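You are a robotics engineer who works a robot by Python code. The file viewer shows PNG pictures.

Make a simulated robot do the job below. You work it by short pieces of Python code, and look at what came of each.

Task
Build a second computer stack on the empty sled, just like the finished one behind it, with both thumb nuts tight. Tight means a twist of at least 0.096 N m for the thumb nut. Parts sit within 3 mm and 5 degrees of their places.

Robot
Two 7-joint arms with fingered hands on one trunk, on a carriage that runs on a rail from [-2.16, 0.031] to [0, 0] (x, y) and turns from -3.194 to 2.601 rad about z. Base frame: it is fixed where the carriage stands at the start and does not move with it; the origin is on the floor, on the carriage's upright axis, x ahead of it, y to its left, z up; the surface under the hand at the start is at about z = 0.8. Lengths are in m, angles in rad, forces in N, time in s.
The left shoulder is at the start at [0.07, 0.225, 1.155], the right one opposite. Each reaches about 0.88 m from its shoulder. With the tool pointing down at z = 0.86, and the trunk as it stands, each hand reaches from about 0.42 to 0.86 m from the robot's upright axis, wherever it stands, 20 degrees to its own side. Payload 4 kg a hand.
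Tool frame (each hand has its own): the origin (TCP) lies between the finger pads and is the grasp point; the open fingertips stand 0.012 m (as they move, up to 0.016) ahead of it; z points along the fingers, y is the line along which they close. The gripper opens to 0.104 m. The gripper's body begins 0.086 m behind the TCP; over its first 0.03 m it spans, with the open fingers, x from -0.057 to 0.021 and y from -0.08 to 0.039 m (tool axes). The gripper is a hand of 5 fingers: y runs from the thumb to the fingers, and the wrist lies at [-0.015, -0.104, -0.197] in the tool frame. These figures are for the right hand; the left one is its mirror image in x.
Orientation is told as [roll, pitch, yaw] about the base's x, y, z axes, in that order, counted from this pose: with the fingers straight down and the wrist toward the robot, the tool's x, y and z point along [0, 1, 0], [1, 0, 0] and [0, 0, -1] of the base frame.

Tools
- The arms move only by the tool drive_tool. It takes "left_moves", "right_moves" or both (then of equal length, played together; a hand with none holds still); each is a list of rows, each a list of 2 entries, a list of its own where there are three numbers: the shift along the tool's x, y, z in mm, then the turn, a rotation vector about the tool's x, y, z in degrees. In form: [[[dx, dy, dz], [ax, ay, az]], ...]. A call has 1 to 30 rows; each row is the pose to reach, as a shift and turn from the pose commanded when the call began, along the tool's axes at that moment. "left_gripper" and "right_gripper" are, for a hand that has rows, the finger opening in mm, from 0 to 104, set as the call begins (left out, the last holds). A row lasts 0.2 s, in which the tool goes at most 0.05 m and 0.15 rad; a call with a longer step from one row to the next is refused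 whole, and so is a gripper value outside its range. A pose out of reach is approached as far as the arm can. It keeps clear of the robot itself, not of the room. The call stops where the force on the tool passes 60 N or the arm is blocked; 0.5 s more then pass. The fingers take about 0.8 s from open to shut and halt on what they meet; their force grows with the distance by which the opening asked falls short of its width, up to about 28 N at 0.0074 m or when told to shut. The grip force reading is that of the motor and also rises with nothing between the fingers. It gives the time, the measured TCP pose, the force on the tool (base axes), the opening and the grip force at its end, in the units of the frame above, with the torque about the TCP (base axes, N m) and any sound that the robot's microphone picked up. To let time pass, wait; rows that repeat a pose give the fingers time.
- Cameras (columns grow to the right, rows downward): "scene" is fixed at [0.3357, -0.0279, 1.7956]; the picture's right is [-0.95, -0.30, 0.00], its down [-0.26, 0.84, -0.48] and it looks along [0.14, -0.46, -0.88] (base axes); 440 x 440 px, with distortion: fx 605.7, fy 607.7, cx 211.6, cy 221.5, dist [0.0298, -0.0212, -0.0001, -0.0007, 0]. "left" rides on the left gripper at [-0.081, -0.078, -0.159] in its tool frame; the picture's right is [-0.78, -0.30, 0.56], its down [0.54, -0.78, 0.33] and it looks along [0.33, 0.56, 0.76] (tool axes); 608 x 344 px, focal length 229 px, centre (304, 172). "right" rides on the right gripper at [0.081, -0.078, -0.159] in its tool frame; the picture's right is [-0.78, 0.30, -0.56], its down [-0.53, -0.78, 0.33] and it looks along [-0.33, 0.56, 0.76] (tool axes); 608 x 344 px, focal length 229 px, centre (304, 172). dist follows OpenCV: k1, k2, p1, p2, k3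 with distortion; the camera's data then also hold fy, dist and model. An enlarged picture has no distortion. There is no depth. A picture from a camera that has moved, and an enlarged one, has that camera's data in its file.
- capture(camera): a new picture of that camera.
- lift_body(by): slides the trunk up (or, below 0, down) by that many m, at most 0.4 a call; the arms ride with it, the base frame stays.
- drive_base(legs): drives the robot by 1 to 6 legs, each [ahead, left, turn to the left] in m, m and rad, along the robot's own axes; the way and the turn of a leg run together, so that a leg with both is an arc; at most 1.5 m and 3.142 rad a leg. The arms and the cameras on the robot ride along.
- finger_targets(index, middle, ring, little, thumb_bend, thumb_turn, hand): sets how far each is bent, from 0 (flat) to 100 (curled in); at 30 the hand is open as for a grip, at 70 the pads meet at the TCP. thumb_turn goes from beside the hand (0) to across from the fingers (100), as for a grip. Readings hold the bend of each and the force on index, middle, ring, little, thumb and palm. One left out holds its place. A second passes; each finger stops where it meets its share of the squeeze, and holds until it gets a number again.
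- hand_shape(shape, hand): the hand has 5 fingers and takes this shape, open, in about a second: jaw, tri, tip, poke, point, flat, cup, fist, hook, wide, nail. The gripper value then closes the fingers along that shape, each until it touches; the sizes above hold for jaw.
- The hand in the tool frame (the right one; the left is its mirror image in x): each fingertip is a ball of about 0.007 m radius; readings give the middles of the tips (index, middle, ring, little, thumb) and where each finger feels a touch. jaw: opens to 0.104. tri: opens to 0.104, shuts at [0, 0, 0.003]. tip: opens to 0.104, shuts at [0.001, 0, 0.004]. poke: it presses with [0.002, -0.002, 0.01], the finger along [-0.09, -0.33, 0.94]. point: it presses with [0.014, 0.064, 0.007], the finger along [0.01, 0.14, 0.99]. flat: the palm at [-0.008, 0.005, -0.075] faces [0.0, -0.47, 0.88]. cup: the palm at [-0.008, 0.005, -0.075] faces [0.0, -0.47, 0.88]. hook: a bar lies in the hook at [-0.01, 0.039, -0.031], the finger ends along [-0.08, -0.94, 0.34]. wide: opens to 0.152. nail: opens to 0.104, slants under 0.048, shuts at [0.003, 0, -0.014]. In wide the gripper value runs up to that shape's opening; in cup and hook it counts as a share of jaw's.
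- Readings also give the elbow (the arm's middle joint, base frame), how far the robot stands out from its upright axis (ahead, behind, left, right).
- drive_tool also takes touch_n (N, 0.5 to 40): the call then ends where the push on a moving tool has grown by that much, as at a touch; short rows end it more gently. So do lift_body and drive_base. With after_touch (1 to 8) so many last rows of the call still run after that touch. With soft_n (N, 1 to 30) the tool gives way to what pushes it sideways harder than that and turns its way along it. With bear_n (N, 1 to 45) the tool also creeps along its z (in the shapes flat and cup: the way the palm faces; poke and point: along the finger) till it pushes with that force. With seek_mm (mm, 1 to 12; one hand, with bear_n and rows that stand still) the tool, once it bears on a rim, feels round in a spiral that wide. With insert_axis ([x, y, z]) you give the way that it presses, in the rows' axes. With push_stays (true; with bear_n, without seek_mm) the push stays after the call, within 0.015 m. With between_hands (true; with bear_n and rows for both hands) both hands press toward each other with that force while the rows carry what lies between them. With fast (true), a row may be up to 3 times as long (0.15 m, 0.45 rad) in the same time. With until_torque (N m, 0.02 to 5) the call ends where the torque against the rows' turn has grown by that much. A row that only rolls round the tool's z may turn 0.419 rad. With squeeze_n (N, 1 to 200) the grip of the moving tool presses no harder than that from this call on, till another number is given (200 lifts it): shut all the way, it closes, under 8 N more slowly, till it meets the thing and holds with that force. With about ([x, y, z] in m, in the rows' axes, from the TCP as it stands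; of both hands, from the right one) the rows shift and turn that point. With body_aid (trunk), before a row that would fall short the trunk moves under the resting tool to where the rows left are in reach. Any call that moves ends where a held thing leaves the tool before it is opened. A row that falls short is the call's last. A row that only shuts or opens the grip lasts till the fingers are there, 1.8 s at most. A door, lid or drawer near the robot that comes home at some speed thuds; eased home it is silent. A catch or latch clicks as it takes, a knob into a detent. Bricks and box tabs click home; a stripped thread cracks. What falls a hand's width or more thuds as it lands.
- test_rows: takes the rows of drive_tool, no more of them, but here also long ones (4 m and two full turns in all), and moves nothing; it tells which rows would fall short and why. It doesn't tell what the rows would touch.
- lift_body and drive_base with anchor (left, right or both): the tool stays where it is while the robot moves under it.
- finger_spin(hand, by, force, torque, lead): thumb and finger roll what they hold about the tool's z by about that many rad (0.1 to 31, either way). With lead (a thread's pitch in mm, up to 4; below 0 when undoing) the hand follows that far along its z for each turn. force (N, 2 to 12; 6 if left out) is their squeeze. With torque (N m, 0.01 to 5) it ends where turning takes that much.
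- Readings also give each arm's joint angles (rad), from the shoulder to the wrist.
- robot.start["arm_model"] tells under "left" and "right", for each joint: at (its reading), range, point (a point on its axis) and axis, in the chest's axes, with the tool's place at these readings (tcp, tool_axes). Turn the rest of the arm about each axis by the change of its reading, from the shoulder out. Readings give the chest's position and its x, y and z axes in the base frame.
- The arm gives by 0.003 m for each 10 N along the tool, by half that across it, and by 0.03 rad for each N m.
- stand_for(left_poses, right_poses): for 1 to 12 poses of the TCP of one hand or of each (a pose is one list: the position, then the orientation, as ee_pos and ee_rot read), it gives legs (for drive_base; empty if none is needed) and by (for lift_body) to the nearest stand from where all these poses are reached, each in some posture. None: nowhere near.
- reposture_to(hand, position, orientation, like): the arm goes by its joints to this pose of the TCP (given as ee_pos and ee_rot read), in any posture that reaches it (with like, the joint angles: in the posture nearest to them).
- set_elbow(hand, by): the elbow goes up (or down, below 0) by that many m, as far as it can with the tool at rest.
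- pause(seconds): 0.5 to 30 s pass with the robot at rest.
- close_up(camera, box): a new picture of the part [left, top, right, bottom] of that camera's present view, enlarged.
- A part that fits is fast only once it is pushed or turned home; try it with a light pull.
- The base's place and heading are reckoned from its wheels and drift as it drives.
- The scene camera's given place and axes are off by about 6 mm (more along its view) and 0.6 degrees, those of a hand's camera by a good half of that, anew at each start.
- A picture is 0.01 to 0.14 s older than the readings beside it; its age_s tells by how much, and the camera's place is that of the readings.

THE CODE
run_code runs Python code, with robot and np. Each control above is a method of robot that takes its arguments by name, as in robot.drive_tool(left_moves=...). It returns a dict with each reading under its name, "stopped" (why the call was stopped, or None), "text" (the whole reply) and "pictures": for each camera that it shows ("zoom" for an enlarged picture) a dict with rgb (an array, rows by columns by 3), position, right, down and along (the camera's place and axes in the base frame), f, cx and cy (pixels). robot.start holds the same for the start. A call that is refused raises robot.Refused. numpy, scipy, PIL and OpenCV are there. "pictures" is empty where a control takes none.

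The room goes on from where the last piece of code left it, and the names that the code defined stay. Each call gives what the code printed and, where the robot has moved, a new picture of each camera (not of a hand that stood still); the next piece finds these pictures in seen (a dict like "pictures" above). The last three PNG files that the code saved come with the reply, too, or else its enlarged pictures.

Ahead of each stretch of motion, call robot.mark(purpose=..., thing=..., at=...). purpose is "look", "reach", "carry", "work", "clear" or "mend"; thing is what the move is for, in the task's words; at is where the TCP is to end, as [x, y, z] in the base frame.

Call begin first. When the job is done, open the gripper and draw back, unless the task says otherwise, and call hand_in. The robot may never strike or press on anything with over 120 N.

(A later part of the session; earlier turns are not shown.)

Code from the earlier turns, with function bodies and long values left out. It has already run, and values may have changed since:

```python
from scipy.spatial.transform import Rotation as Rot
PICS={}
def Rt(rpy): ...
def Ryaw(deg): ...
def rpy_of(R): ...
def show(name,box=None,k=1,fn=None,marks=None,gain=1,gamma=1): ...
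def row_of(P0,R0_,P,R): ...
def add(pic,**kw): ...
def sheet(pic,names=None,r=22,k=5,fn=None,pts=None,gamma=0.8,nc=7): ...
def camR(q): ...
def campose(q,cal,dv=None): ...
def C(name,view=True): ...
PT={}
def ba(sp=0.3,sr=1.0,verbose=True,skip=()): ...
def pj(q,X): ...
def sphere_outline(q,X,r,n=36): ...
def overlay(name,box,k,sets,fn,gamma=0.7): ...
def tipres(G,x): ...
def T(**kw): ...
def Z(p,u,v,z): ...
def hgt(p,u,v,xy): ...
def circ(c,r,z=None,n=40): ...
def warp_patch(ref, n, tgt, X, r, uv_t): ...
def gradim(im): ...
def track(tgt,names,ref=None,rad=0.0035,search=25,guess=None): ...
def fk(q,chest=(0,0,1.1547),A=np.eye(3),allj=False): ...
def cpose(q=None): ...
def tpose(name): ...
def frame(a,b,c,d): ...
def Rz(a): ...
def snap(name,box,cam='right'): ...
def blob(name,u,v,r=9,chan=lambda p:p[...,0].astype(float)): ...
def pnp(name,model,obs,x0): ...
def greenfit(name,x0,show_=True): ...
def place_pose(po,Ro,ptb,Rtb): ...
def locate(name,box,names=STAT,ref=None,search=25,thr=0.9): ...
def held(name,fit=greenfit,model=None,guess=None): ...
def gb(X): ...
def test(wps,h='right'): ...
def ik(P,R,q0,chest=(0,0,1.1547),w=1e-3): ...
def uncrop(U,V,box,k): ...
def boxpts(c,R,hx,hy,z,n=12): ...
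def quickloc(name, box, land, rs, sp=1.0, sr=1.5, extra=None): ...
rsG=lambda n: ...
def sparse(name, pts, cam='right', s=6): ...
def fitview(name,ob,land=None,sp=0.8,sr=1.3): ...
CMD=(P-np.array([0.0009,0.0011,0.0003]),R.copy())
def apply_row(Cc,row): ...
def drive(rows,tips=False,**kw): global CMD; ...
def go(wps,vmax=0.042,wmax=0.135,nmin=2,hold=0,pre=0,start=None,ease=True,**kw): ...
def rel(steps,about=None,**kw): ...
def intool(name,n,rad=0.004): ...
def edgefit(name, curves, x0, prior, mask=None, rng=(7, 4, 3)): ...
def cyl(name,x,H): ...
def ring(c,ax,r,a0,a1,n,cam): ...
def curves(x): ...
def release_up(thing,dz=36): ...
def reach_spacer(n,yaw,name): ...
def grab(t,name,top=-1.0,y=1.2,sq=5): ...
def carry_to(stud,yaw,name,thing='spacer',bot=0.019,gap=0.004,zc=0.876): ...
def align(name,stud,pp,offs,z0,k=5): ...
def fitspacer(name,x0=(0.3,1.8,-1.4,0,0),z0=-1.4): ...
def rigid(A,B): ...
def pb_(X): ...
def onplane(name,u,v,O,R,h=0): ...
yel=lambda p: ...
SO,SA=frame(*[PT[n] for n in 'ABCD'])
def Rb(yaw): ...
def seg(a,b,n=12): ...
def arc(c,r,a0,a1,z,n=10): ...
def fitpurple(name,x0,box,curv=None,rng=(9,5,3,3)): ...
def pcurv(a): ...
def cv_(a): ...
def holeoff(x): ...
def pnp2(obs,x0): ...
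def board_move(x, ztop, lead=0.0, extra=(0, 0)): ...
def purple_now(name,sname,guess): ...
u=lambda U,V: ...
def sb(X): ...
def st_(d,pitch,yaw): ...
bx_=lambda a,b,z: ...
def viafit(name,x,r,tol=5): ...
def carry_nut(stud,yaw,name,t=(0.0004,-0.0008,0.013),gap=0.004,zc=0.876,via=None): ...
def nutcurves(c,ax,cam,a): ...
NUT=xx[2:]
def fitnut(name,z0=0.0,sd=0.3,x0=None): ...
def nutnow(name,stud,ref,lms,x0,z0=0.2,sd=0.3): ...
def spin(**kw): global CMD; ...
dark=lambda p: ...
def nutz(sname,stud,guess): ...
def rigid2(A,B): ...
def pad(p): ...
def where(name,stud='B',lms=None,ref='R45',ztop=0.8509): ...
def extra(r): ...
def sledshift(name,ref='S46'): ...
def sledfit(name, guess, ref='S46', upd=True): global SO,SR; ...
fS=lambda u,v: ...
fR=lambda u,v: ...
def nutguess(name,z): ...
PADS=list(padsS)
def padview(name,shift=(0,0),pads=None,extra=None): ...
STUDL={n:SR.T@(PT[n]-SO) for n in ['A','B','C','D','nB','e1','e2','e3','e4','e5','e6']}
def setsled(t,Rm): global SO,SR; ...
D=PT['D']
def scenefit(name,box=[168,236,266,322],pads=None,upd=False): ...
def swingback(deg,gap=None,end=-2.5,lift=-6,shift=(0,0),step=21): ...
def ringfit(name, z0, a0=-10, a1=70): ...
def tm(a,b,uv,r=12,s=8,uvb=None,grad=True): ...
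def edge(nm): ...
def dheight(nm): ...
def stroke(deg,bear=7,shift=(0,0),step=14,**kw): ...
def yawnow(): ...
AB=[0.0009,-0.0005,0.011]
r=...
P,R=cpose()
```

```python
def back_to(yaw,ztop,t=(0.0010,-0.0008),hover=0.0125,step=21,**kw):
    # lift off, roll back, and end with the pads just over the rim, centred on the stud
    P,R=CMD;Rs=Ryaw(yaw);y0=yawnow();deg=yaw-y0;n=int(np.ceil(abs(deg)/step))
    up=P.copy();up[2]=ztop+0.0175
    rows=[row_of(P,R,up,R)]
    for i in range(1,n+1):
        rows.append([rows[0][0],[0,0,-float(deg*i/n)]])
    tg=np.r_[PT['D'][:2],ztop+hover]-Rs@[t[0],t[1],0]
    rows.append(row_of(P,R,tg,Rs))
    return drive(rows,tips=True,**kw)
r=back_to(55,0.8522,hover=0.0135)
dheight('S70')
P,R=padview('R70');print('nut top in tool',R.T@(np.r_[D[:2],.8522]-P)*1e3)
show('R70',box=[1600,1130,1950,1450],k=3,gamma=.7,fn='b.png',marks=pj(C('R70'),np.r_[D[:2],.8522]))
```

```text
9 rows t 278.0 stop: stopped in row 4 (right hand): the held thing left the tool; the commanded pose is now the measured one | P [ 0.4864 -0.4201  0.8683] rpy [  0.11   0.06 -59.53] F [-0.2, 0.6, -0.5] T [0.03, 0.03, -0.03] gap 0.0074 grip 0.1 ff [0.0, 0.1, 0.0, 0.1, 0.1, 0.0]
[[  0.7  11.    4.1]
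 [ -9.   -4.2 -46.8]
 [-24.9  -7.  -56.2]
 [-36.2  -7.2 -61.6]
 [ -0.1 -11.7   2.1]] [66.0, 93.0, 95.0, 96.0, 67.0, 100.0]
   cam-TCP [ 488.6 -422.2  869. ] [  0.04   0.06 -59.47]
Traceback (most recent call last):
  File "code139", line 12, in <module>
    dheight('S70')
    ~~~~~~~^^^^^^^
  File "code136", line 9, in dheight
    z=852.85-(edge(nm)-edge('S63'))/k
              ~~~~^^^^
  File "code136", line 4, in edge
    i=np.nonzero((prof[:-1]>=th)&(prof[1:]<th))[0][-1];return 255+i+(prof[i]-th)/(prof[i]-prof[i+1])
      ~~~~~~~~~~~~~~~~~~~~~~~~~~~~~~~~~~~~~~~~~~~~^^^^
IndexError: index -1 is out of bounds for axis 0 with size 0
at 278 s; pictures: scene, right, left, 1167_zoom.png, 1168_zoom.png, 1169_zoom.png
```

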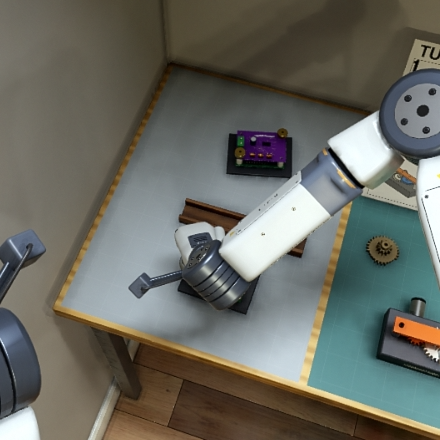

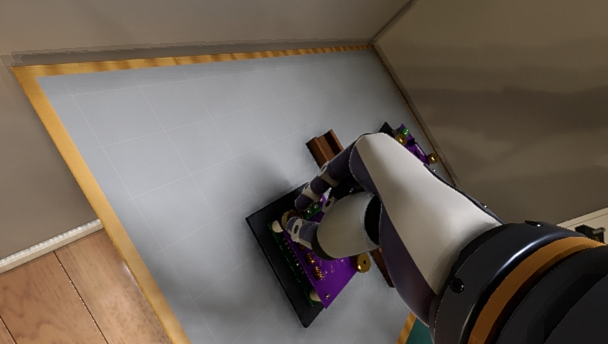

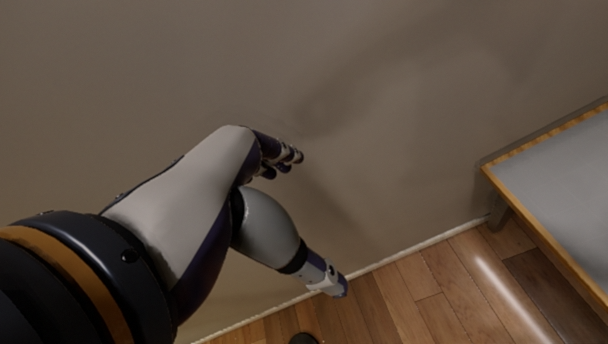

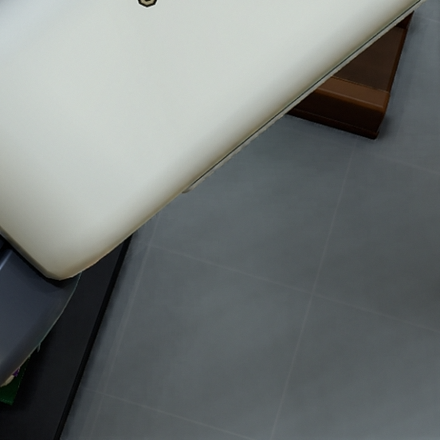

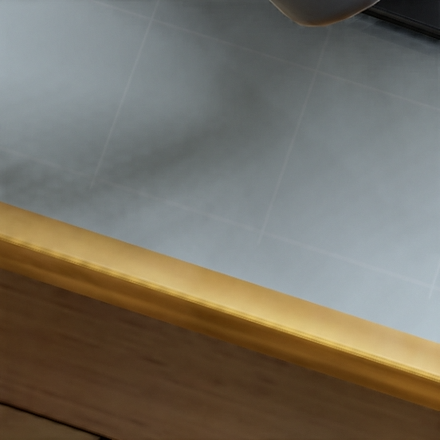

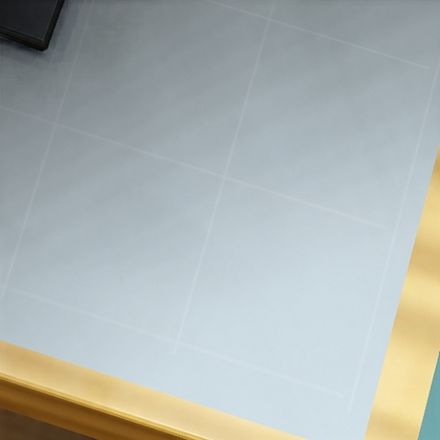

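```python
r=back_to(55,0.8522,hover=0.0135)
print(r['left_ee_pos'],r['chest position'])
dheight('S70')
P,R=padview('R70');print('nut top in tool',R.T@(np.r_[D[:2],.8522]-P)*1e3)
show('R70',box=[1600,1130,1950,1450],k=3,gamma=.7,fn='b.png',marks=pj(C('R70'),np.r_[D[:2],.8522]))
```

```text
8 rows t 280.4 stop: None | P [ 0.4824 -0.4207  0.8648] rpy [ 0.   -0.06 54.66] F [-0.7, 0.0, 0.3] T [0.01, 0.02, 0.02] gap 0.0075 grip 0.1 ff [0.0, 0.1, 0.0, 0.1, 0.1, 0.0]
[[  0.7  11.    4.1]
 [ -9.   -4.2 -46.8]
 [-24.9  -7.  -56.2]
 [-36.2  -7.2 -61.6]
 [  0.1 -12.    3.3]] [66.0, 93.0, 95.0, 96.0, 67.0, 100.0]
   err [-1.8 -0.3 -0.1] [ 0.08 -0.13 -0.33]   cam-TCP [ 482.6 -423.3  865.8] [-0.06 -0.14 54.67]
[0.6174, -0.0973, 1.2067] [0.0004, 0.0007, 1.155]
S70 sled px [[-0.67, -0.12], [0.34, -0.19], [-0.41, -0.79]] nut top 853.08
shift [-2  7] ['q1', 'q2', 'q3', 'q4', 'q5', 'q6', 'q7', 'q8', 'q9', 'q10', 'q11', 'q12']
R70 12 landmarks, view [ 0.35  0.48  0.03  0.12 -0.04  5.66] rms 1.01 {'q1': [-1.5, -0.3], 'q2': [-0.9, -2.1], 'q5': [1.9, -0.3], 'q7': [-1.9, 0.8], 'q11': [1.5, 0.2], 'q12': [1.6, -0.9]}
TCP [ 482.8 -422.1  865.8] [-0.06 -0.15 55.  ]
nut top in tool [-0.4858 -0.0571 13.6231]
at 280 s; pictures: scene, right, left, b.png
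```

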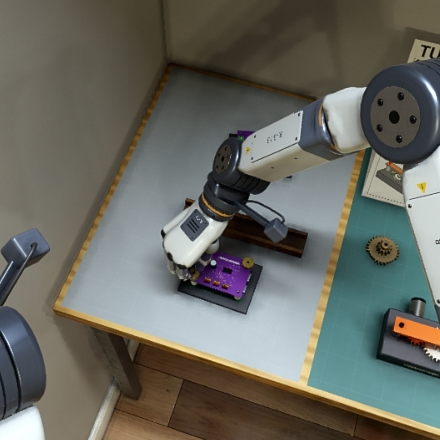

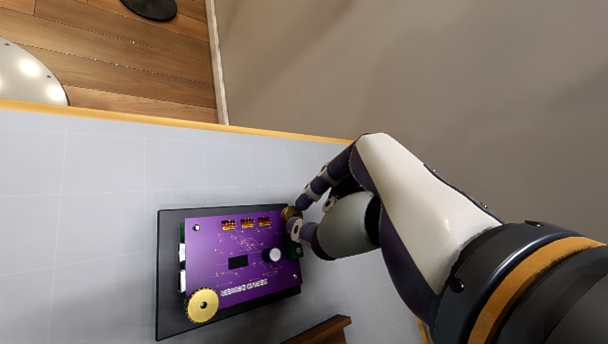

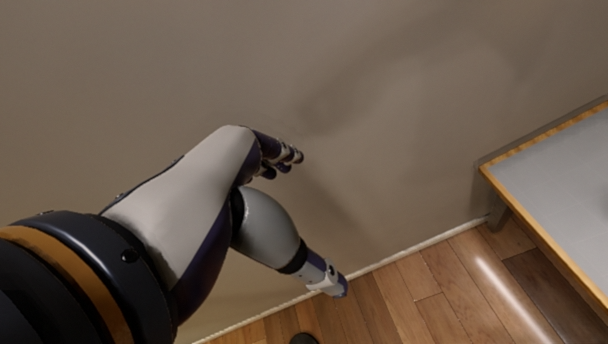

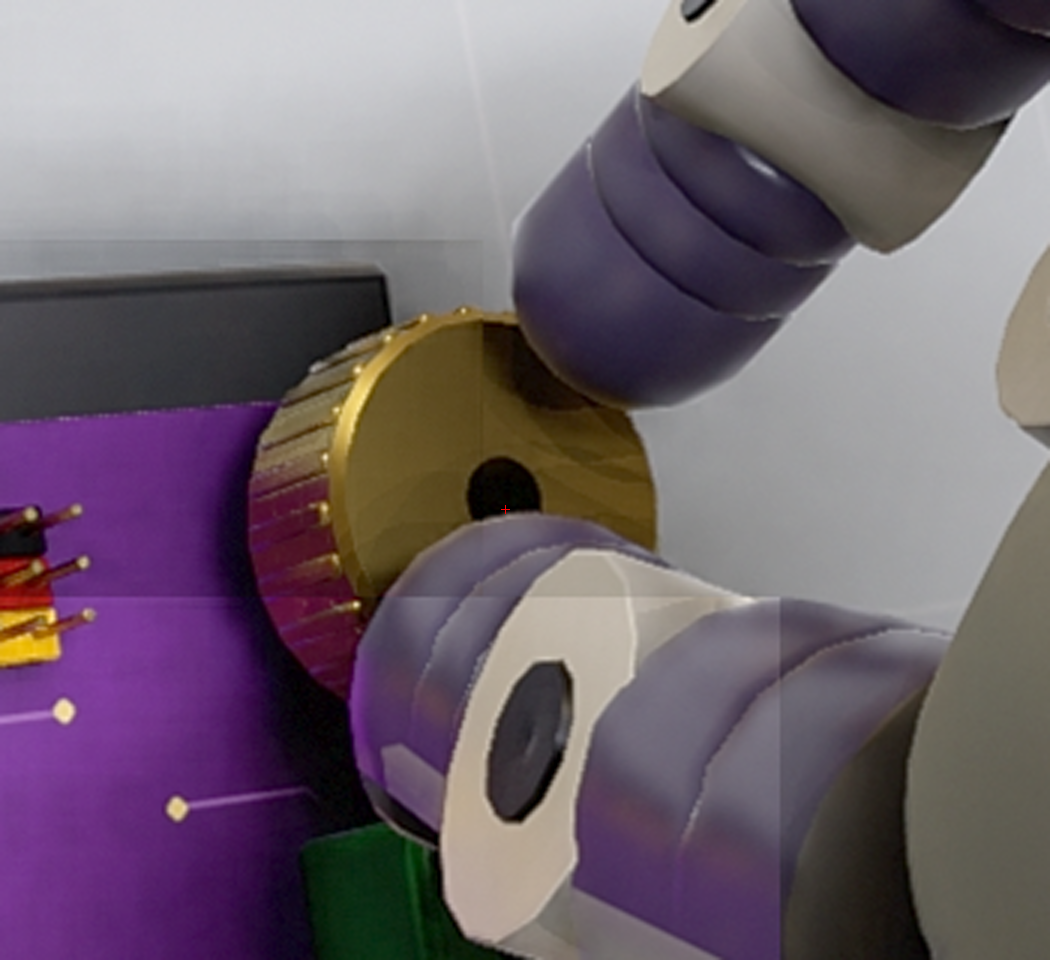

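```python
FEAT=[((467,466),.804),((479,156),.851),((421,331),.839),((310,232),.8374),((356,207),.839),((400,160),.8374),((342,302),.842),((288,285),.842),((237,268),.842),((272,161),.853),((436,366),.8374),((560,184),.808)]
PT63={n:np.array(PT[n]) for n in PADS+list(STUDL)};SO63,SR63=SO.copy(),SR.copy()
def dheight(nm,take=True,meas=True):
    global SO,SR
    if take: snap(nm,[168,236,266,322],'scene')
    A_,B_=[],[]
    for uv,z in FEAT:
        d,sc=tm('S63',nm,uv,r=11,s=10)
        if d is not None and sc>.85: A_.append(Z('S63',*uv,z));B_.append(Z(nm,*(uv+d),z))
    A_=np.array(A_);B_=np.array(B_);a=A_[:,:2]-A_[:,:2].mean(0);b=B_[:,:2]-B_[:,:2].mean(0)
    th=np.arctan2((a[:,0]*b[:,1]-a[:,1]*b[:,0]).sum(),(a*b).sum());Rm=Rot.from_rotvec([0,0,th]).as_matrix();t=np.r_[B_.mean(0)[:2],0]-Rm@np.r_[A_.mean(0)[:2],0]
    rms=np.sqrt(np.mean(((A_@Rm.T+t-B_)[:,:2]*1e3)**2))
    for n in PT63: PT[n]=Rm@PT63[n]+t
    SO,SR=Rm@SO63+t,Rm@SR63
    z=np.nan
    if meas:
        q=C(nm);k=(pj(q,np.r_[PT['D'][:2],.843])-pj(q,np.r_[PT['D'][:2],.844]))[0][1]
        dv=(pj(q,np.r_[PT['D'][:2],.843])-pj(q,np.r_[PT63['D'][:2],.843]))[0][1]
        z=852.85-(edge(nm)-dv-edge('S63'))/k
    print(nm,len(A_),'feats rms %.2f, turned %.2f, D moved'%(rms,np.degrees(th)),((PT['D']-PT63['D'])*1e3).round(2),'nut top %.2f'%z);return z
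for nm in ['S66','S67','S70']: dheight(nm,take=False)
def holez(name,z0):
    # nut D's hole in the hand picture, on the stud's axis
    P,R=padview(name);q=C(name);cam=q['position'];ax=np.array([0,0,-1.])
    def curves(x):
        c=np.r_[PT['D'][:2],z0]+np.r_[x[0],x[1],x[2]]*1e-3;return [ring(c+ax*NUT[3]*1e-3,ax,NUT[2]*1e-3,-10,70,22,cam),ring(c,ax,NUT[0]*1e-3,20,200,10,cam)]
    x,E=edgefit(name,curves,np.zeros(3),lambda x:np.array([x[0]/.15,x[1]/.15,x[2]/3]),rng=(8,5,3,3))
    overlay(name,[1660,1170,1900,1400],4,[np.vstack([pj(q,cc) for cc in curves(x)]),E],'o0.png',gamma=.6)
    print('hand view: nut top %.2f'%(z0*1e3+x[2]),x.round(2),'in tool',(R.T@(np.r_[PT['D'][:2],z0+x[2]*1e-3]-P)*1e3).round(2));return z0*1e3+x[2]
holez('R70',0.8522)
```

```text
S66 10 feats rms 0.02, turned 0.00, D moved [ 0.01 -0.    0.  ] nut top 852.55
S67 10 feats rms 0.02, turned -0.01, D moved [ 0.02 -0.01 -0.  ] nut top 852.38
S70 10 feats rms 0.05, turned -0.27, D moved [ 0.15 -0.54  0.  ] nut top 851.79
shift [-2  5] ['q1', 'q2', 'q3', 'q4', 'q5', 'q6', 'q7', 'q8', 'q9', 'q10', 'q11', 'q12']
R70 12 landmarks, view [ 0.42  0.42  0.03  0.12 -0.02  1.76] rms 0.98 {'q1': [-1.5, -0.2], 'q2': [-0.9, -2.1], 'q5': [1.9, -0.5], 'q7': [-2.0, 0.7], 'q12': [1.5, -0.6]}
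TCP [ 483.  -422.6  865.8] [-0.06 -0.15 54.77]
edgefit 32 pts median err 0.13
hand view: nut top 852.24 [-0.01  0.5   0.04] in tool [-0.51 -0.08 13.58]
at 280 s; pictures: o0.png
```

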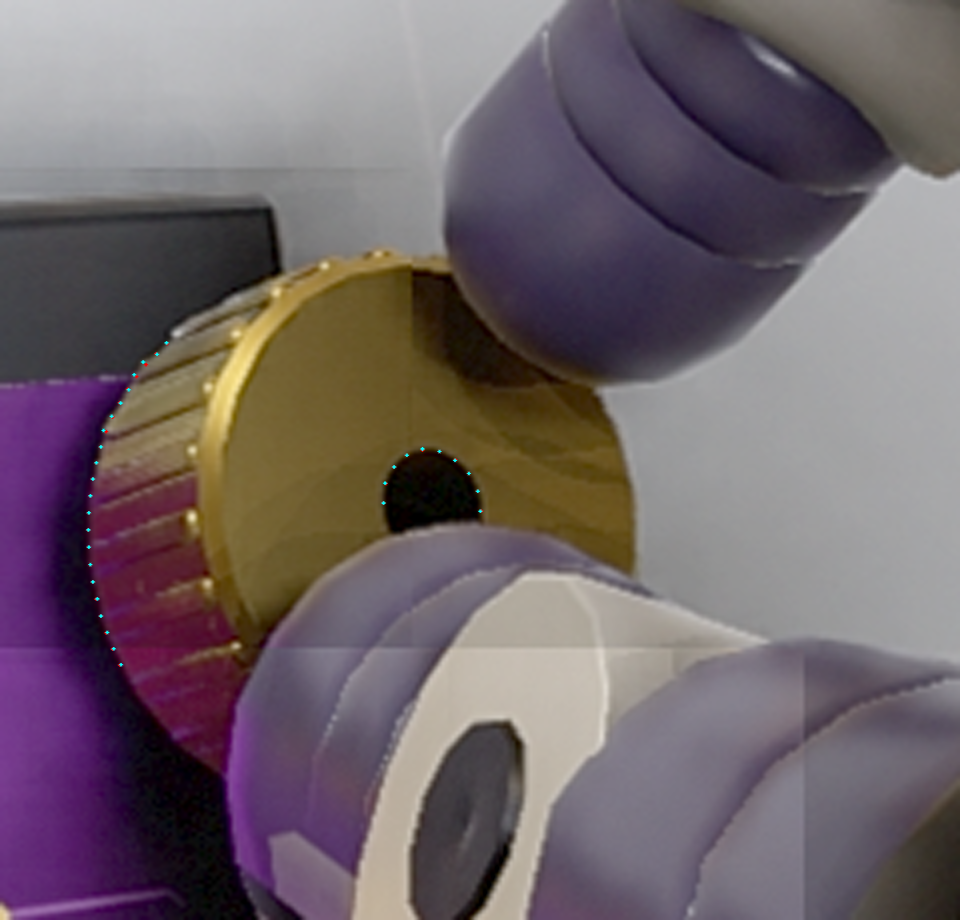

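```python
ZT=0.8522
def stroke(y1,bear=7,t=(0.0016,-0.0008),step=8.3,ut=0.11,grip=7):
    P,R=CMD;y0=yawnow();deg=y0-y1;n=int(np.ceil((deg-10)/step));ang=np.cumsum([0,0,5]+[(deg-10)/n]*n+[5])
    rows=[]
    for a in ang:
        Ra=Ryaw(y0-a);p=np.r_[PT['D'][:2],P[2]]-Ra@[t[0],t[1],0];rows.append(row_of(P,R,p,Ra))
    return drive(rows,bear_n=bear,until_torque=ut,grip=grip,tips=False)
def cycle(name,y1=-70,**kw):
    global ZT
    y0=yawnow();r=stroke(y1,**kw);print('   tips',np.round(np.array(r['right_fingertips'])[[0,4]]*1e3,1).tolist())
    ZT-=0.0007*(y0-yawnow())/360
    stopped=r['stopped']
    r=back_to(55,ZT,hover=0.013,grip=12)
    return stopped or r['stopped']
s=cycle('a')
if not s: s=cycle('b')
dheight('S71');print(ZT);z=holez('R71',ZT)
```

```text
18 rows t 284.5 stop: None | P [ 0.4825 -0.4209  0.8617] rpy [  0.4   -0.11 -69.79] F [0.6, 0.4, 8.6] T [-0.03, -0.01, 0.06] gap 0.0062 grip 2.5 ff [8.5, 0.0, 0.0, 0.0, 6.5, 0.0]
right_touch [[-0.001, 0.0081, 0.0094], None, None, None, [-0.0009, -0.0098, 0.0098]]
   cam-TCP [ 482.  -423.8  863.8] [  0.26  -0.21 -69.89]
   tips [[1.6, 8.2, 3.2], [-0.5, -9.3, 2.8]]
8 rows t 286.9 stop: None | P [ 0.4823 -0.4226  0.8619] rpy [ 0.29 -0.23 55.23] F [-1.1, -0.1, 6.9] T [0.08, -0.03, 0.01] gap 0.0131 grip 0.0 ff [6.5, 0.0, 0.0, 0.1, 0.0, 0.1]
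[[  0.2   9.6   3.5]
 [ -8.6  -4.2 -47.6]
 [-25.   -7.  -56.6]
 [-37.2  -7.5 -61.4]
 [ -0.4 -14.1   2.3]] [67.0, 93.0, 95.0, 96.0, 65.0, 100.0]
right_touch [[0.001, 0.0104, 0.0104], None, None, None, None]
   err [-1.4 -2.2 -1.9] [0.39 0.02 0.09]   cam-TCP [ 483.4 -425.9  863.4] [ 0.24 -0.3  55.09]
18 rows t 291.1 stop: None | P [ 0.4835 -0.4244  0.8627] rpy [  0.34   0.17 -69.84] F [-1.2, -0.6, 6.3] T [0.04, 0.0, 0.0] gap 0.0107 grip 9.5 ff [8.1, 0.0, 0.2, 0.1, 6.1, 0.0]
right_touch [[-0.0006, 0.0067, 0.0097], None, None, None, [-0.0027, -0.0109, 0.0096]]
   cam-TCP [ 482.6 -425.4  862.2] [  0.2    0.17 -69.94]
   tips [[2.0, 6.9, 1.5], [-0.5, -9.2, 1.7]]
8 rows t 293.4 stop: None | P [ 0.4832 -0.42    0.8618] rpy [ 0.34  0.06 54.55] F [-0.4, -0.1, 2.6] T [-0.04, 0.05, 0.01] gap 0.0136 grip 0.1 ff [0.0, 0.0, 0.1, 0.0, 2.9, 0.0]
[[  1.2  12.5   4. ]
 [ -7.5  -3.9 -46.6]
 [-24.5  -6.5 -55.6]
 [-35.9  -7.7 -61.8]
 [  0.4 -14.6   2.8]] [65.0, 93.0, 95.0, 96.0, 65.0, 100.0]
right_touch [None, None, None, None, [-0.0042, -0.0174, 0.0109]]
   err [-1.2  1.5 -3.1] [ 0.16  0.08 -0.39]   cam-TCP [ 483.4 -421.7  861.3] [ 0.16 -0.09 54.61]
S71 11 feats rms 0.04, turned -0.25, D moved [ 0.15 -0.52  0.  ] nut top 851.45
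0.8517143212437315
shift [ 4 -1] ['q1', 'q2', 'q3', 'q4', 'q5', 'q6', 'q7', 'q8', 'q9', 'q10', 'q11', 'q12']
R71 12 landmarks, view [-0.46 -0.1  -0.09 -0.12  0.43  1.95] rms 1.01 {'q2': [-0.9, -2.0], 'q5': [1.7, -0.5], 'q7': [-2.0, 0.7], 'q12': [1.8, -0.9]}
TCP [ 482.8 -421.6  861.2] [ 0.17 -0.07 54.72]
edgefit 32 pts median err 0.08
hand view: nut top 851.84 [-0.02  0.42  0.12] in tool [-1.27 -0.83  9.31]
at 293 s; pictures: scene, right, o0.png
```

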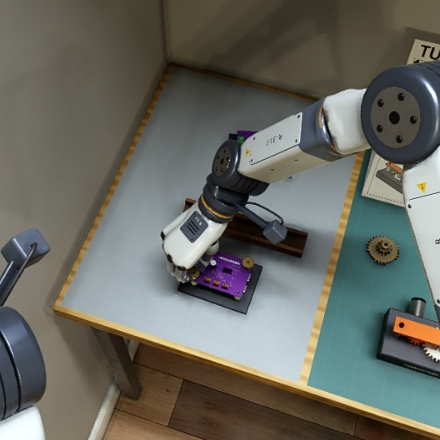

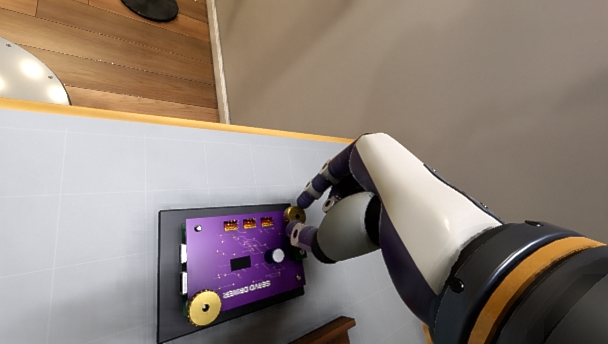

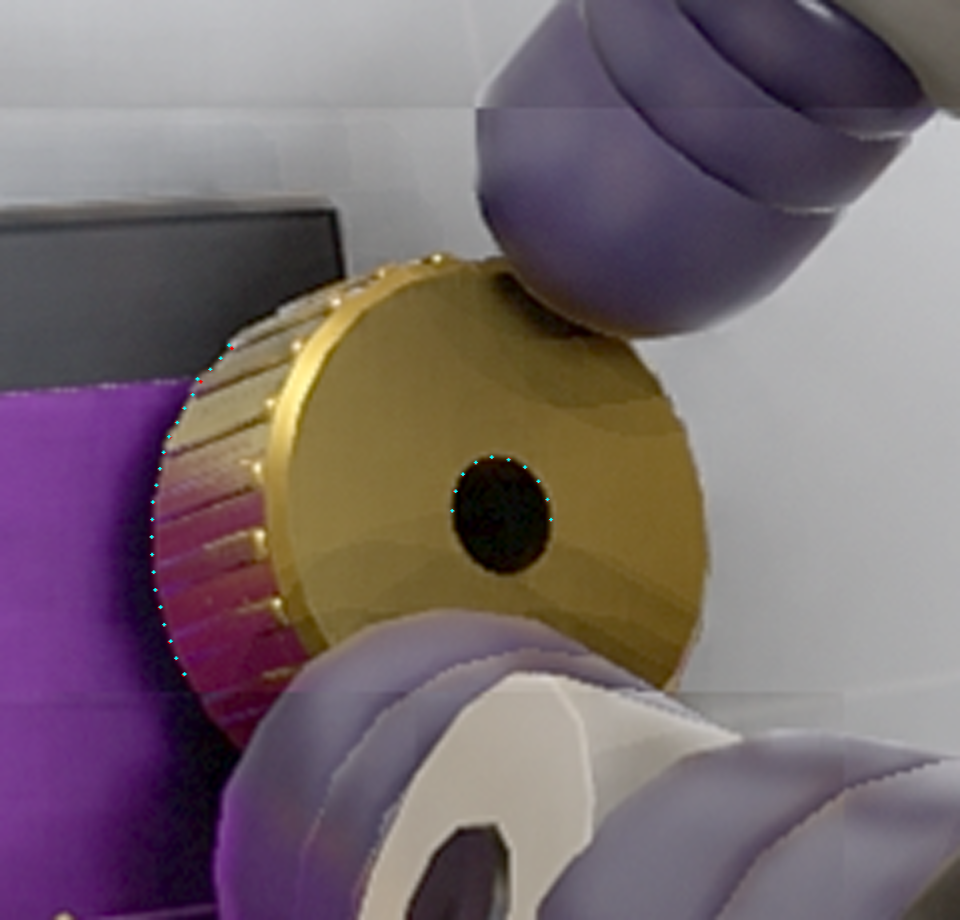

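```python
ZT=0.85184
CMD=(np.r_[CMD[0][:2],0.8612],CMD[1])
def stroke(y1,bear=7,t=(0.0016,-0.0008),step=8.3,ut=0.11,grip=7,z0=None):
    global CMD
    P,R=CMD;y0=yawnow();deg=y0-y1;n=int(np.ceil((deg-10)/step));ang=np.cumsum([0,0,5]+[(deg-10)/n]*n+[5])
    rows=[]
    for a in ang:
        Ra=Ryaw(y0-a);p=np.r_[PT['D'][:2],z0 or P[2]]-Ra@[t[0],t[1],0];rows.append(row_of(P,R,p,Ra))
    r=drive(rows,bear_n=bear,until_torque=ut,grip=grip,tips=False)
    if not r['stopped']:
        CMD=(np.r_[p[:2],CMD[0][2]-0.0025]*[.5,.5,1]+np.r_[CMD[0][:2]*.5,0],CMD[1])
    return r
def cycle(y1=-108,y2=45,**kw):
    global ZT
    y0=yawnow();r=stroke(y1,**kw);print('   tips',np.round(np.array(r['right_fingertips'])[[0,4]]*1e3,1).tolist())
    ZT-=0.0006*(y0-yawnow())/360
    stopped=r['stopped']
    r=back_to(y2,ZT,hover=0.0135,grip=12)
    return stopped or r['stopped'] or max(r['right_finger forces'])>1
s=cycle(z0=0.863)
if not s: s=cycle()
dheight('S72');print(ZT);z=holez('R72',ZT)
```

```text
23 rows t 298.6 stop: None | P [ 0.48   -0.4211  0.8608] rpy [   0.17   -0.11 -108.29] F [0.8, 1.5, 6.7] T [0.07, -0.05, 0.01] gap 0.0112 grip 11.5 ff [7.6, 0.0, 0.0, 0.0, 9.7, 0.1]
right_touch [[-0.0002, 0.0081, 0.0101], None, None, None, [0.0003, -0.0101, 0.01]]
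   cam-TCP [ 479.9 -421.7  861.6] [  -0.     -0.24 -108.19]
   tips [[1.0, 7.4, 3.1], [-1.3, -8.7, 2.4]]
10 rows t 301.4 stop: None | P [ 0.4841 -0.4238  0.864 ] rpy [ 0.46  0.11 45.03] F [1.3, 0.4, -0.4] T [-0.04, -0.01, -0.01] gap 0.0125 grip 0.0 ff [0.0, 0.0, 0.0, 0.1, 0.0, 0.1]
[[  1.   13.3   3.6]
 [ -9.5  -3.8 -47. ]
 [-25.6  -6.7 -54.5]
 [-37.7  -8.7 -62.5]
 [ -0.2 -13.9   3.4]] [65.0, 93.0, 95.0, 97.0, 65.0, 100.0]
   err [ 0.  -1.8 -0.8] [ 0.11  0.23 -0.  ]   cam-TCP [ 484.7 -425.   864.3] [ 0.24  0.08 45.  ]
22 rows t 306.2 stop: None | P [ 0.4808 -0.4227  0.8609] rpy [  -0.29   -0.17 -107.83] F [-1.3, 0.3, 8.2] T [0.03, 0.01, 0.01] gap 0.0084 grip 5.0 ff [6.9, 0.1, 0.0, 0.0, 6.2, 0.0]
right_touch [[0.0013, 0.0073, 0.0094], None, None, None, [0.0003, -0.011, 0.0091]]
   cam-TCP [ 481.1 -424.7  862.3] [  -0.3    -0.21 -107.79]
   tips [[1.9, 7.6, 3.0], [-2.0, -11.2, 1.9]]
10 rows t 308.9 stop: None | P [ 0.4844 -0.4219  0.8623] rpy [ 0.23 -0.34 44.86] F [-0.2, 0.1, 0.6] T [0.03, 0.0, 0.0] gap 0.012 grip 0.0 ff [0.0, 0.0, 0.1, 0.0, 0.0, 0.0]
[[  0.6  11.5   4. ]
 [ -8.1  -3.2 -47. ]
 [-25.6  -6.4 -55.8]
 [-36.3  -7.8 -61.2]
 [  0.  -13.7   2.7]] [65.0, 93.0, 95.0, 96.0, 65.0, 100.0]
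   err [ 0.3 -0.8 -1.3] [ 0.43 -0.26 -0.16]   cam-TCP [ 484.9 -424.4  863.9] [ 0.12 -0.49 44.84]
S72 11 feats rms 0.05, turned -0.26, D moved [ 0.15 -0.51 -0.  ] nut top 851.07
0.8513134886945743
shift [ 8 -4] ['q1', 'q2', 'q3', 'q4', 'q5', 'q6', 'q7', 'q8', 'q9', 'q10', 'q11', 'q12']
R72 12 landmarks, view [-0.6  -0.35 -1.28 -0.27  0.86  2.59] rms 1.03 {'q1': [-1.8, 0.0], 'q2': [-1.4, -1.7], 'q5': [1.7, -0.6], 'q7': [-1.6, 1.1], 'q11': [1.5, -0.1]}
TCP [ 484.2 -424.5  862.5] [ 0.15 -0.44 44.99]
edgefit 32 pts median err 0.26
hand view: nut top 851.33 [0.   0.37 0.01] in tool [ 1.68  0.45 11.19]
at 309 s; pictures: scene, right, o0.png
```

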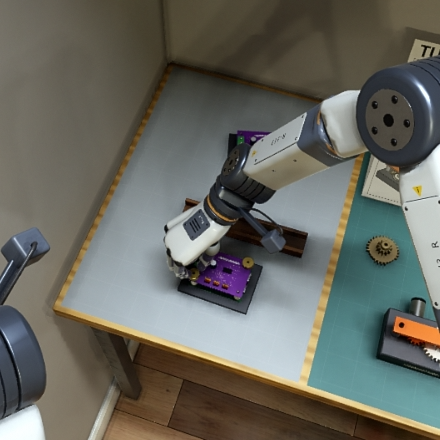

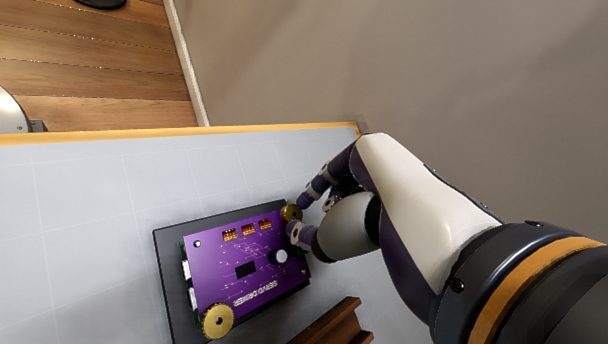

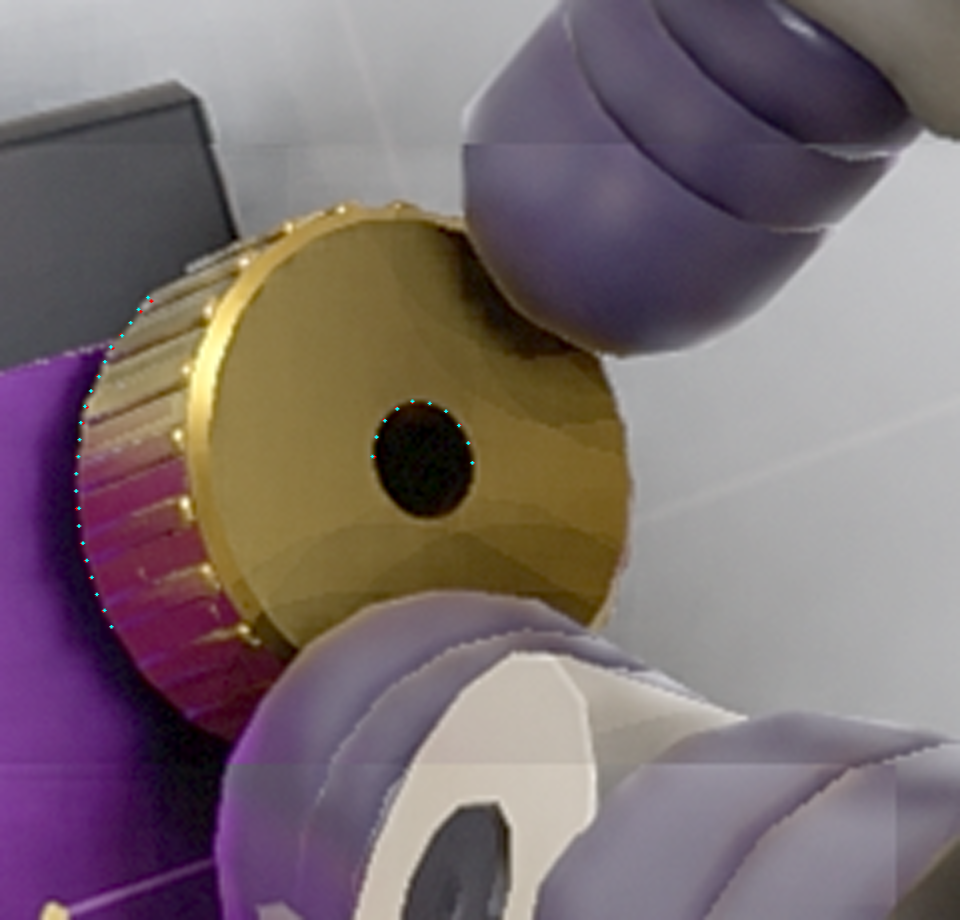

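```python
ZT=0.85133
s=cycle(ut=0.10)
dheight('S73');print(ZT);z=holez('R73',ZT)
```

```text
22 rows t 313.8 stop: None | P [ 0.4816 -0.4228  0.8611] rpy [   0.34    0.29 -108.12] F [-0.3, 0.4, 6.8] T [-0.01, 0.02, 0.01] gap 0.0088 grip 6.6 ff [7.4, 0.0, 0.0, 0.0, 5.8, 0.0]
right_touch [[0.0007, 0.0081, 0.0105], None, None, None, [0.0007, -0.0112, 0.0095]]
   cam-TCP [ 481.8 -422.6  861.3] [   0.19    0.28 -108.01]
   tips [[1.0, 6.7, 3.5], [-2.2, -9.3, 1.8]]
10 rows t 316.4 stop: None | P [ 0.4853 -0.4222  0.8634] rpy [ 0.11  0.   44.98] F [0.6, -0.5, 0.6] T [-0.03, 0.0, 0.0] gap 0.0134 grip 0.0 ff [0.0, 0.1, 0.0, 0.1, 0.0, 0.1]
[[  0.5  13.3   4.4]
 [ -7.7  -4.6 -47.4]
 [-24.8  -6.6 -55.2]
 [-35.6  -8.1 -62. ]
 [ -0.1 -13.9   2.5]] [65.0, 93.0, 95.0, 96.0, 65.0, 100.0]
   err [ 1.4 -0.9 -1.2] [-0.06 -0.05 -0.12]   cam-TCP [ 486.2 -424.5  863.2] [-0.08  0.   44.88]
S73 11 feats rms 0.04, turned -0.26, D moved [ 0.15 -0.52  0.  ] nut top 850.76
0.8510750293862777
shift [9 5] ['q1', 'q2', 'q3', 'q4', 'q5', 'q6', 'q7', 'q8', 'q9', 'q10', 'q11', 'q12']
R73 12 landmarks, view [-0.87  0.9   0.01  0.25  0.63  1.63] rms 1.03 {'q2': [-1.2, -1.8], 'q5': [1.6, -0.9], 'q7': [-1.9, 1.2], 'q12': [1.8, -1.3]}
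TCP [ 485.2 -423.4  863.1] [-0.04  0.02 44.97]
edgefit 32 pts median err 0.06
hand view: nut top 850.90 [-0.    0.39 -0.17] in tool [ 1.61 -0.98 12.23]
at 316 s; pictures: scene, o0.png
```

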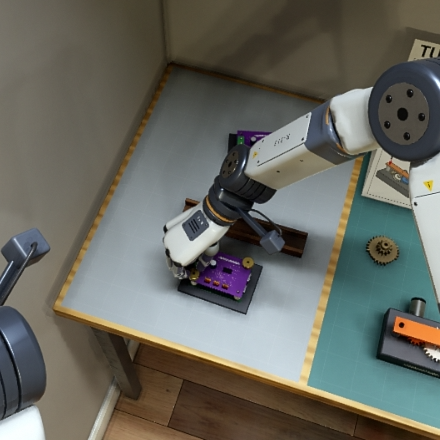

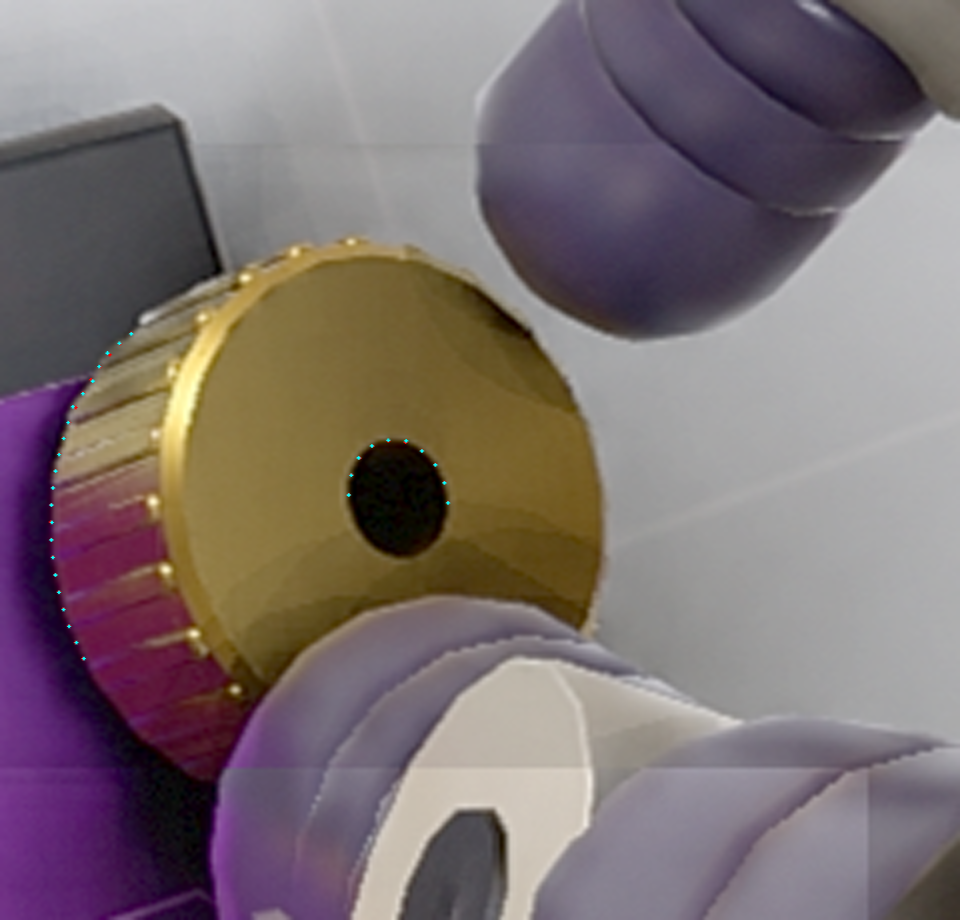

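```python
ZT=0.85085
r=stroke(-108,ut=0.10);print('   tips',np.round(np.array(r['right_fingertips'])[[0,4]]*1e3,1).tolist());extra(r)
```

```text
22 rows t 318.9 stop: stopped in row 8 (right hand): the held thing left the tool; the commanded pose is now the measured one | P [ 0.4861 -0.4228  0.8613] rpy [ 0.11  0.06 12.89] F [1.5, -0.6, 1.5] T [-0.05, 0.02, 0.04] gap 0.007 grip 0.0 ff [0.1, 0.0, 0.0, 0.1, 1.5, 0.0]
right_touch [None, None, None, None, [0.001, -0.0114, 0.0097]]
   cam-TCP [ 486.5 -424.1  861. ] [-0.04  0.01 12.94]
   tips [[0.8, 10.8, 4.0], [-0.2, -14.7, 3.8]]
['right_contact_force: [1.5, -0.6, 1.5]', 'right_torque: [-0.05, 0.02, 0.04]', 'right_touch: [-, -, -, -, [0.001, -0.0114, 0.0097]]', "right joints allow a turn about the tool's z of: [2.967, -6.283]", 'stopped in row 8 (right hand): the held thing left the tool; the commanded pose is now the measured one']
at 319 s; pictures: scene, right
```

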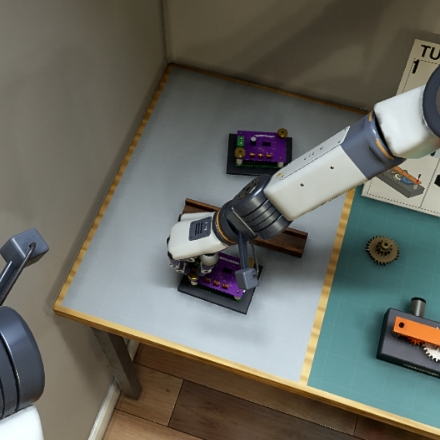

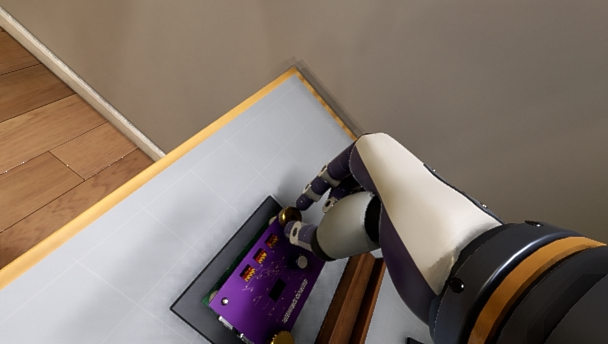

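```python
dheight('S74',meas=False);z=holez('R74',0.8508)
print(CMD[0])
```

```text
S74 9 feats rms 0.05, turned -0.22, D moved [ 0.17 -0.48  0.  ] nut top nan
shift [-2  1] ['q1', 'q2', 'q3', 'q4', 'q5', 'q6', 'q7', 'q8', 'q9', 'q10', 'q11']
R74 11 landmarks, view [ 0.46 -0.4  -0.72 -0.49  0.49  0.91] rms 0.92 {'q2': [-1.7, -1.0], 'q5': [0.8, -1.6], 'q7': [-1.0, 2.2]}
TCP [ 486.9 -424.5  860.3] [-0.06  0.04 12.99]
edgefit 32 pts median err 0.46
hand view: nut top 850.62 [ 0.05  0.34 -0.18] in tool [ 2.34 -3.07  9.69]
[ 0.4865 -0.4239  0.8613]
at 319 s; pictures: o0.png
```

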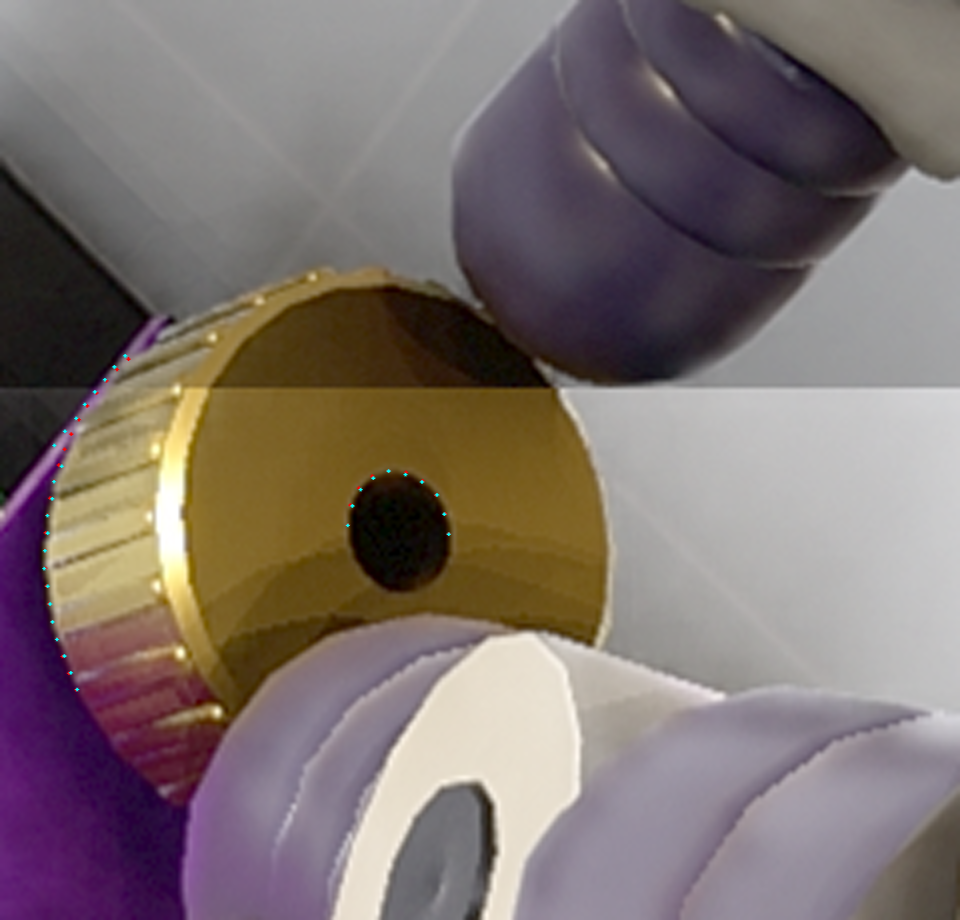

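```python
r=stroke(-108,ut=0.10,t=(0.0018,-0.0015),z0=0.862,grip=None or 7);print('   tips',np.round(np.array(r['right_fingertips'])[[0,4]]*1e3,1).tolist());extra(r)
```

```text
18 rows t 322.2 stop: stopped in row 13 (right hand): the torque grew by the amount asked; the commanded pose is now the measured one | P [ 0.4852 -0.4249  0.8613] rpy [  0.74   0.11 -63.88] F [4.4, 0.5, 0.1] T [0.08, -0.07, 0.14] gap 0.0052 grip 0.1 ff [7.5, 0.0, 0.1, 0.0, 4.1, 0.1]
right_touch [[-0.0053, 0.0119, 0.0119], None, None, None, [0.0017, -0.013, 0.0114]]
   cam-TCP [ 486.3 -424.7  861.7] [  0.54   0.05 -63.89]
   tips [[0.7, 10.9, 4.9], [2.2, -11.8, 3.1]]
['right_contact_force: [4.4, 0.5, 0.1]', 'right_torque: [0.08, -0.07, 0.14]', 'right_touch: [[-0.0053, 0.0119, 0.0119], -, -, -, [0.0017, -0.013, 0.0114]]', "right joints allow a turn about the tool's z of: [1.571, -1.396]", 'stopped in row 13 (right hand): the torque grew by the amount asked; the commanded pose is now the measured one']
at 322 s; pictures: scene, right
```

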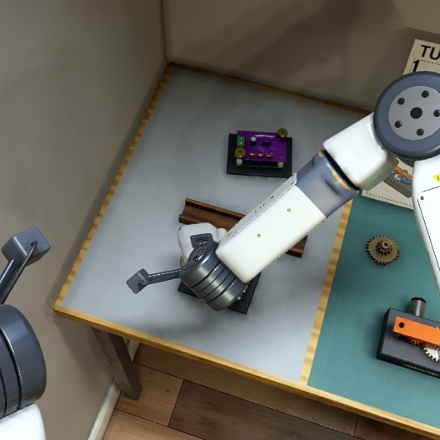

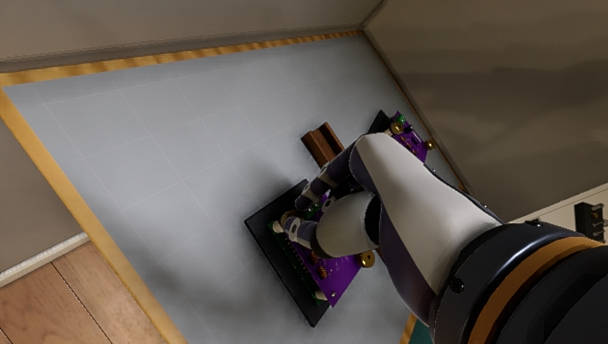

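```python
CMD=(CMD[0]+[0,0,-0.0005],CMD[1])
r=back_to(45,0.8506,hover=0.0135,grip=12)
dheight('S75');z=holez('R75',0.8506)
```

```text
8 rows t 325.0 stop: None | P [ 0.4827 -0.4224  0.8638] rpy [ 0.06  0.11 44.63] F [0.3, -0.4, 0.4] T [-0.01, -0.02, 0.02] gap 0.0124 grip 0.1 ff [0.1, 0.1, 0.1, 0.0, 0.0, 0.0]
[[  1.2  12.5   3.9]
 [ -9.3  -4.1 -46.4]
 [-24.7  -7.  -54.6]
 [-35.6  -8.1 -62. ]
 [ -0.1 -14.1   2.9]] [65.0, 93.0, 95.0, 96.0, 66.0, 100.0]
   err [-1.2 -1.2 -0.1] [-0.07 -0.07 -0.41]   cam-TCP [ 483.6 -424.7  863.9] [-0.1  -0.   44.59]
S75 10 feats rms 0.16, turned -0.67, D moved [ 0.01 -1.39 -0.  ] nut top 849.24
shift [ 1 -1] ['q1', 'q2', 'q3', 'q4', 'q5', 'q6', 'q7', 'q8', 'q9', 'q10', 'q11', 'q12']
R75 12 landmarks, view [-0.18 -0.02  0.06 -0.14  0.37  0.79] rms 0.97 {'q2': [-1.1, -1.6], 'q5': [1.7, -0.8], 'q7': [-2.0, 1.1], 'q12': [1.7, -0.9]}
TCP [ 483.4 -424.7  864. ] [-0.09  0.02 44.63]
edgefit 32 pts median err 0.22
hand view: nut top 850.79 [0.   1.08 0.19] in tool [ 0.74  0.5  13.17]
at 325 s; pictures: scene, right, o0.png
```

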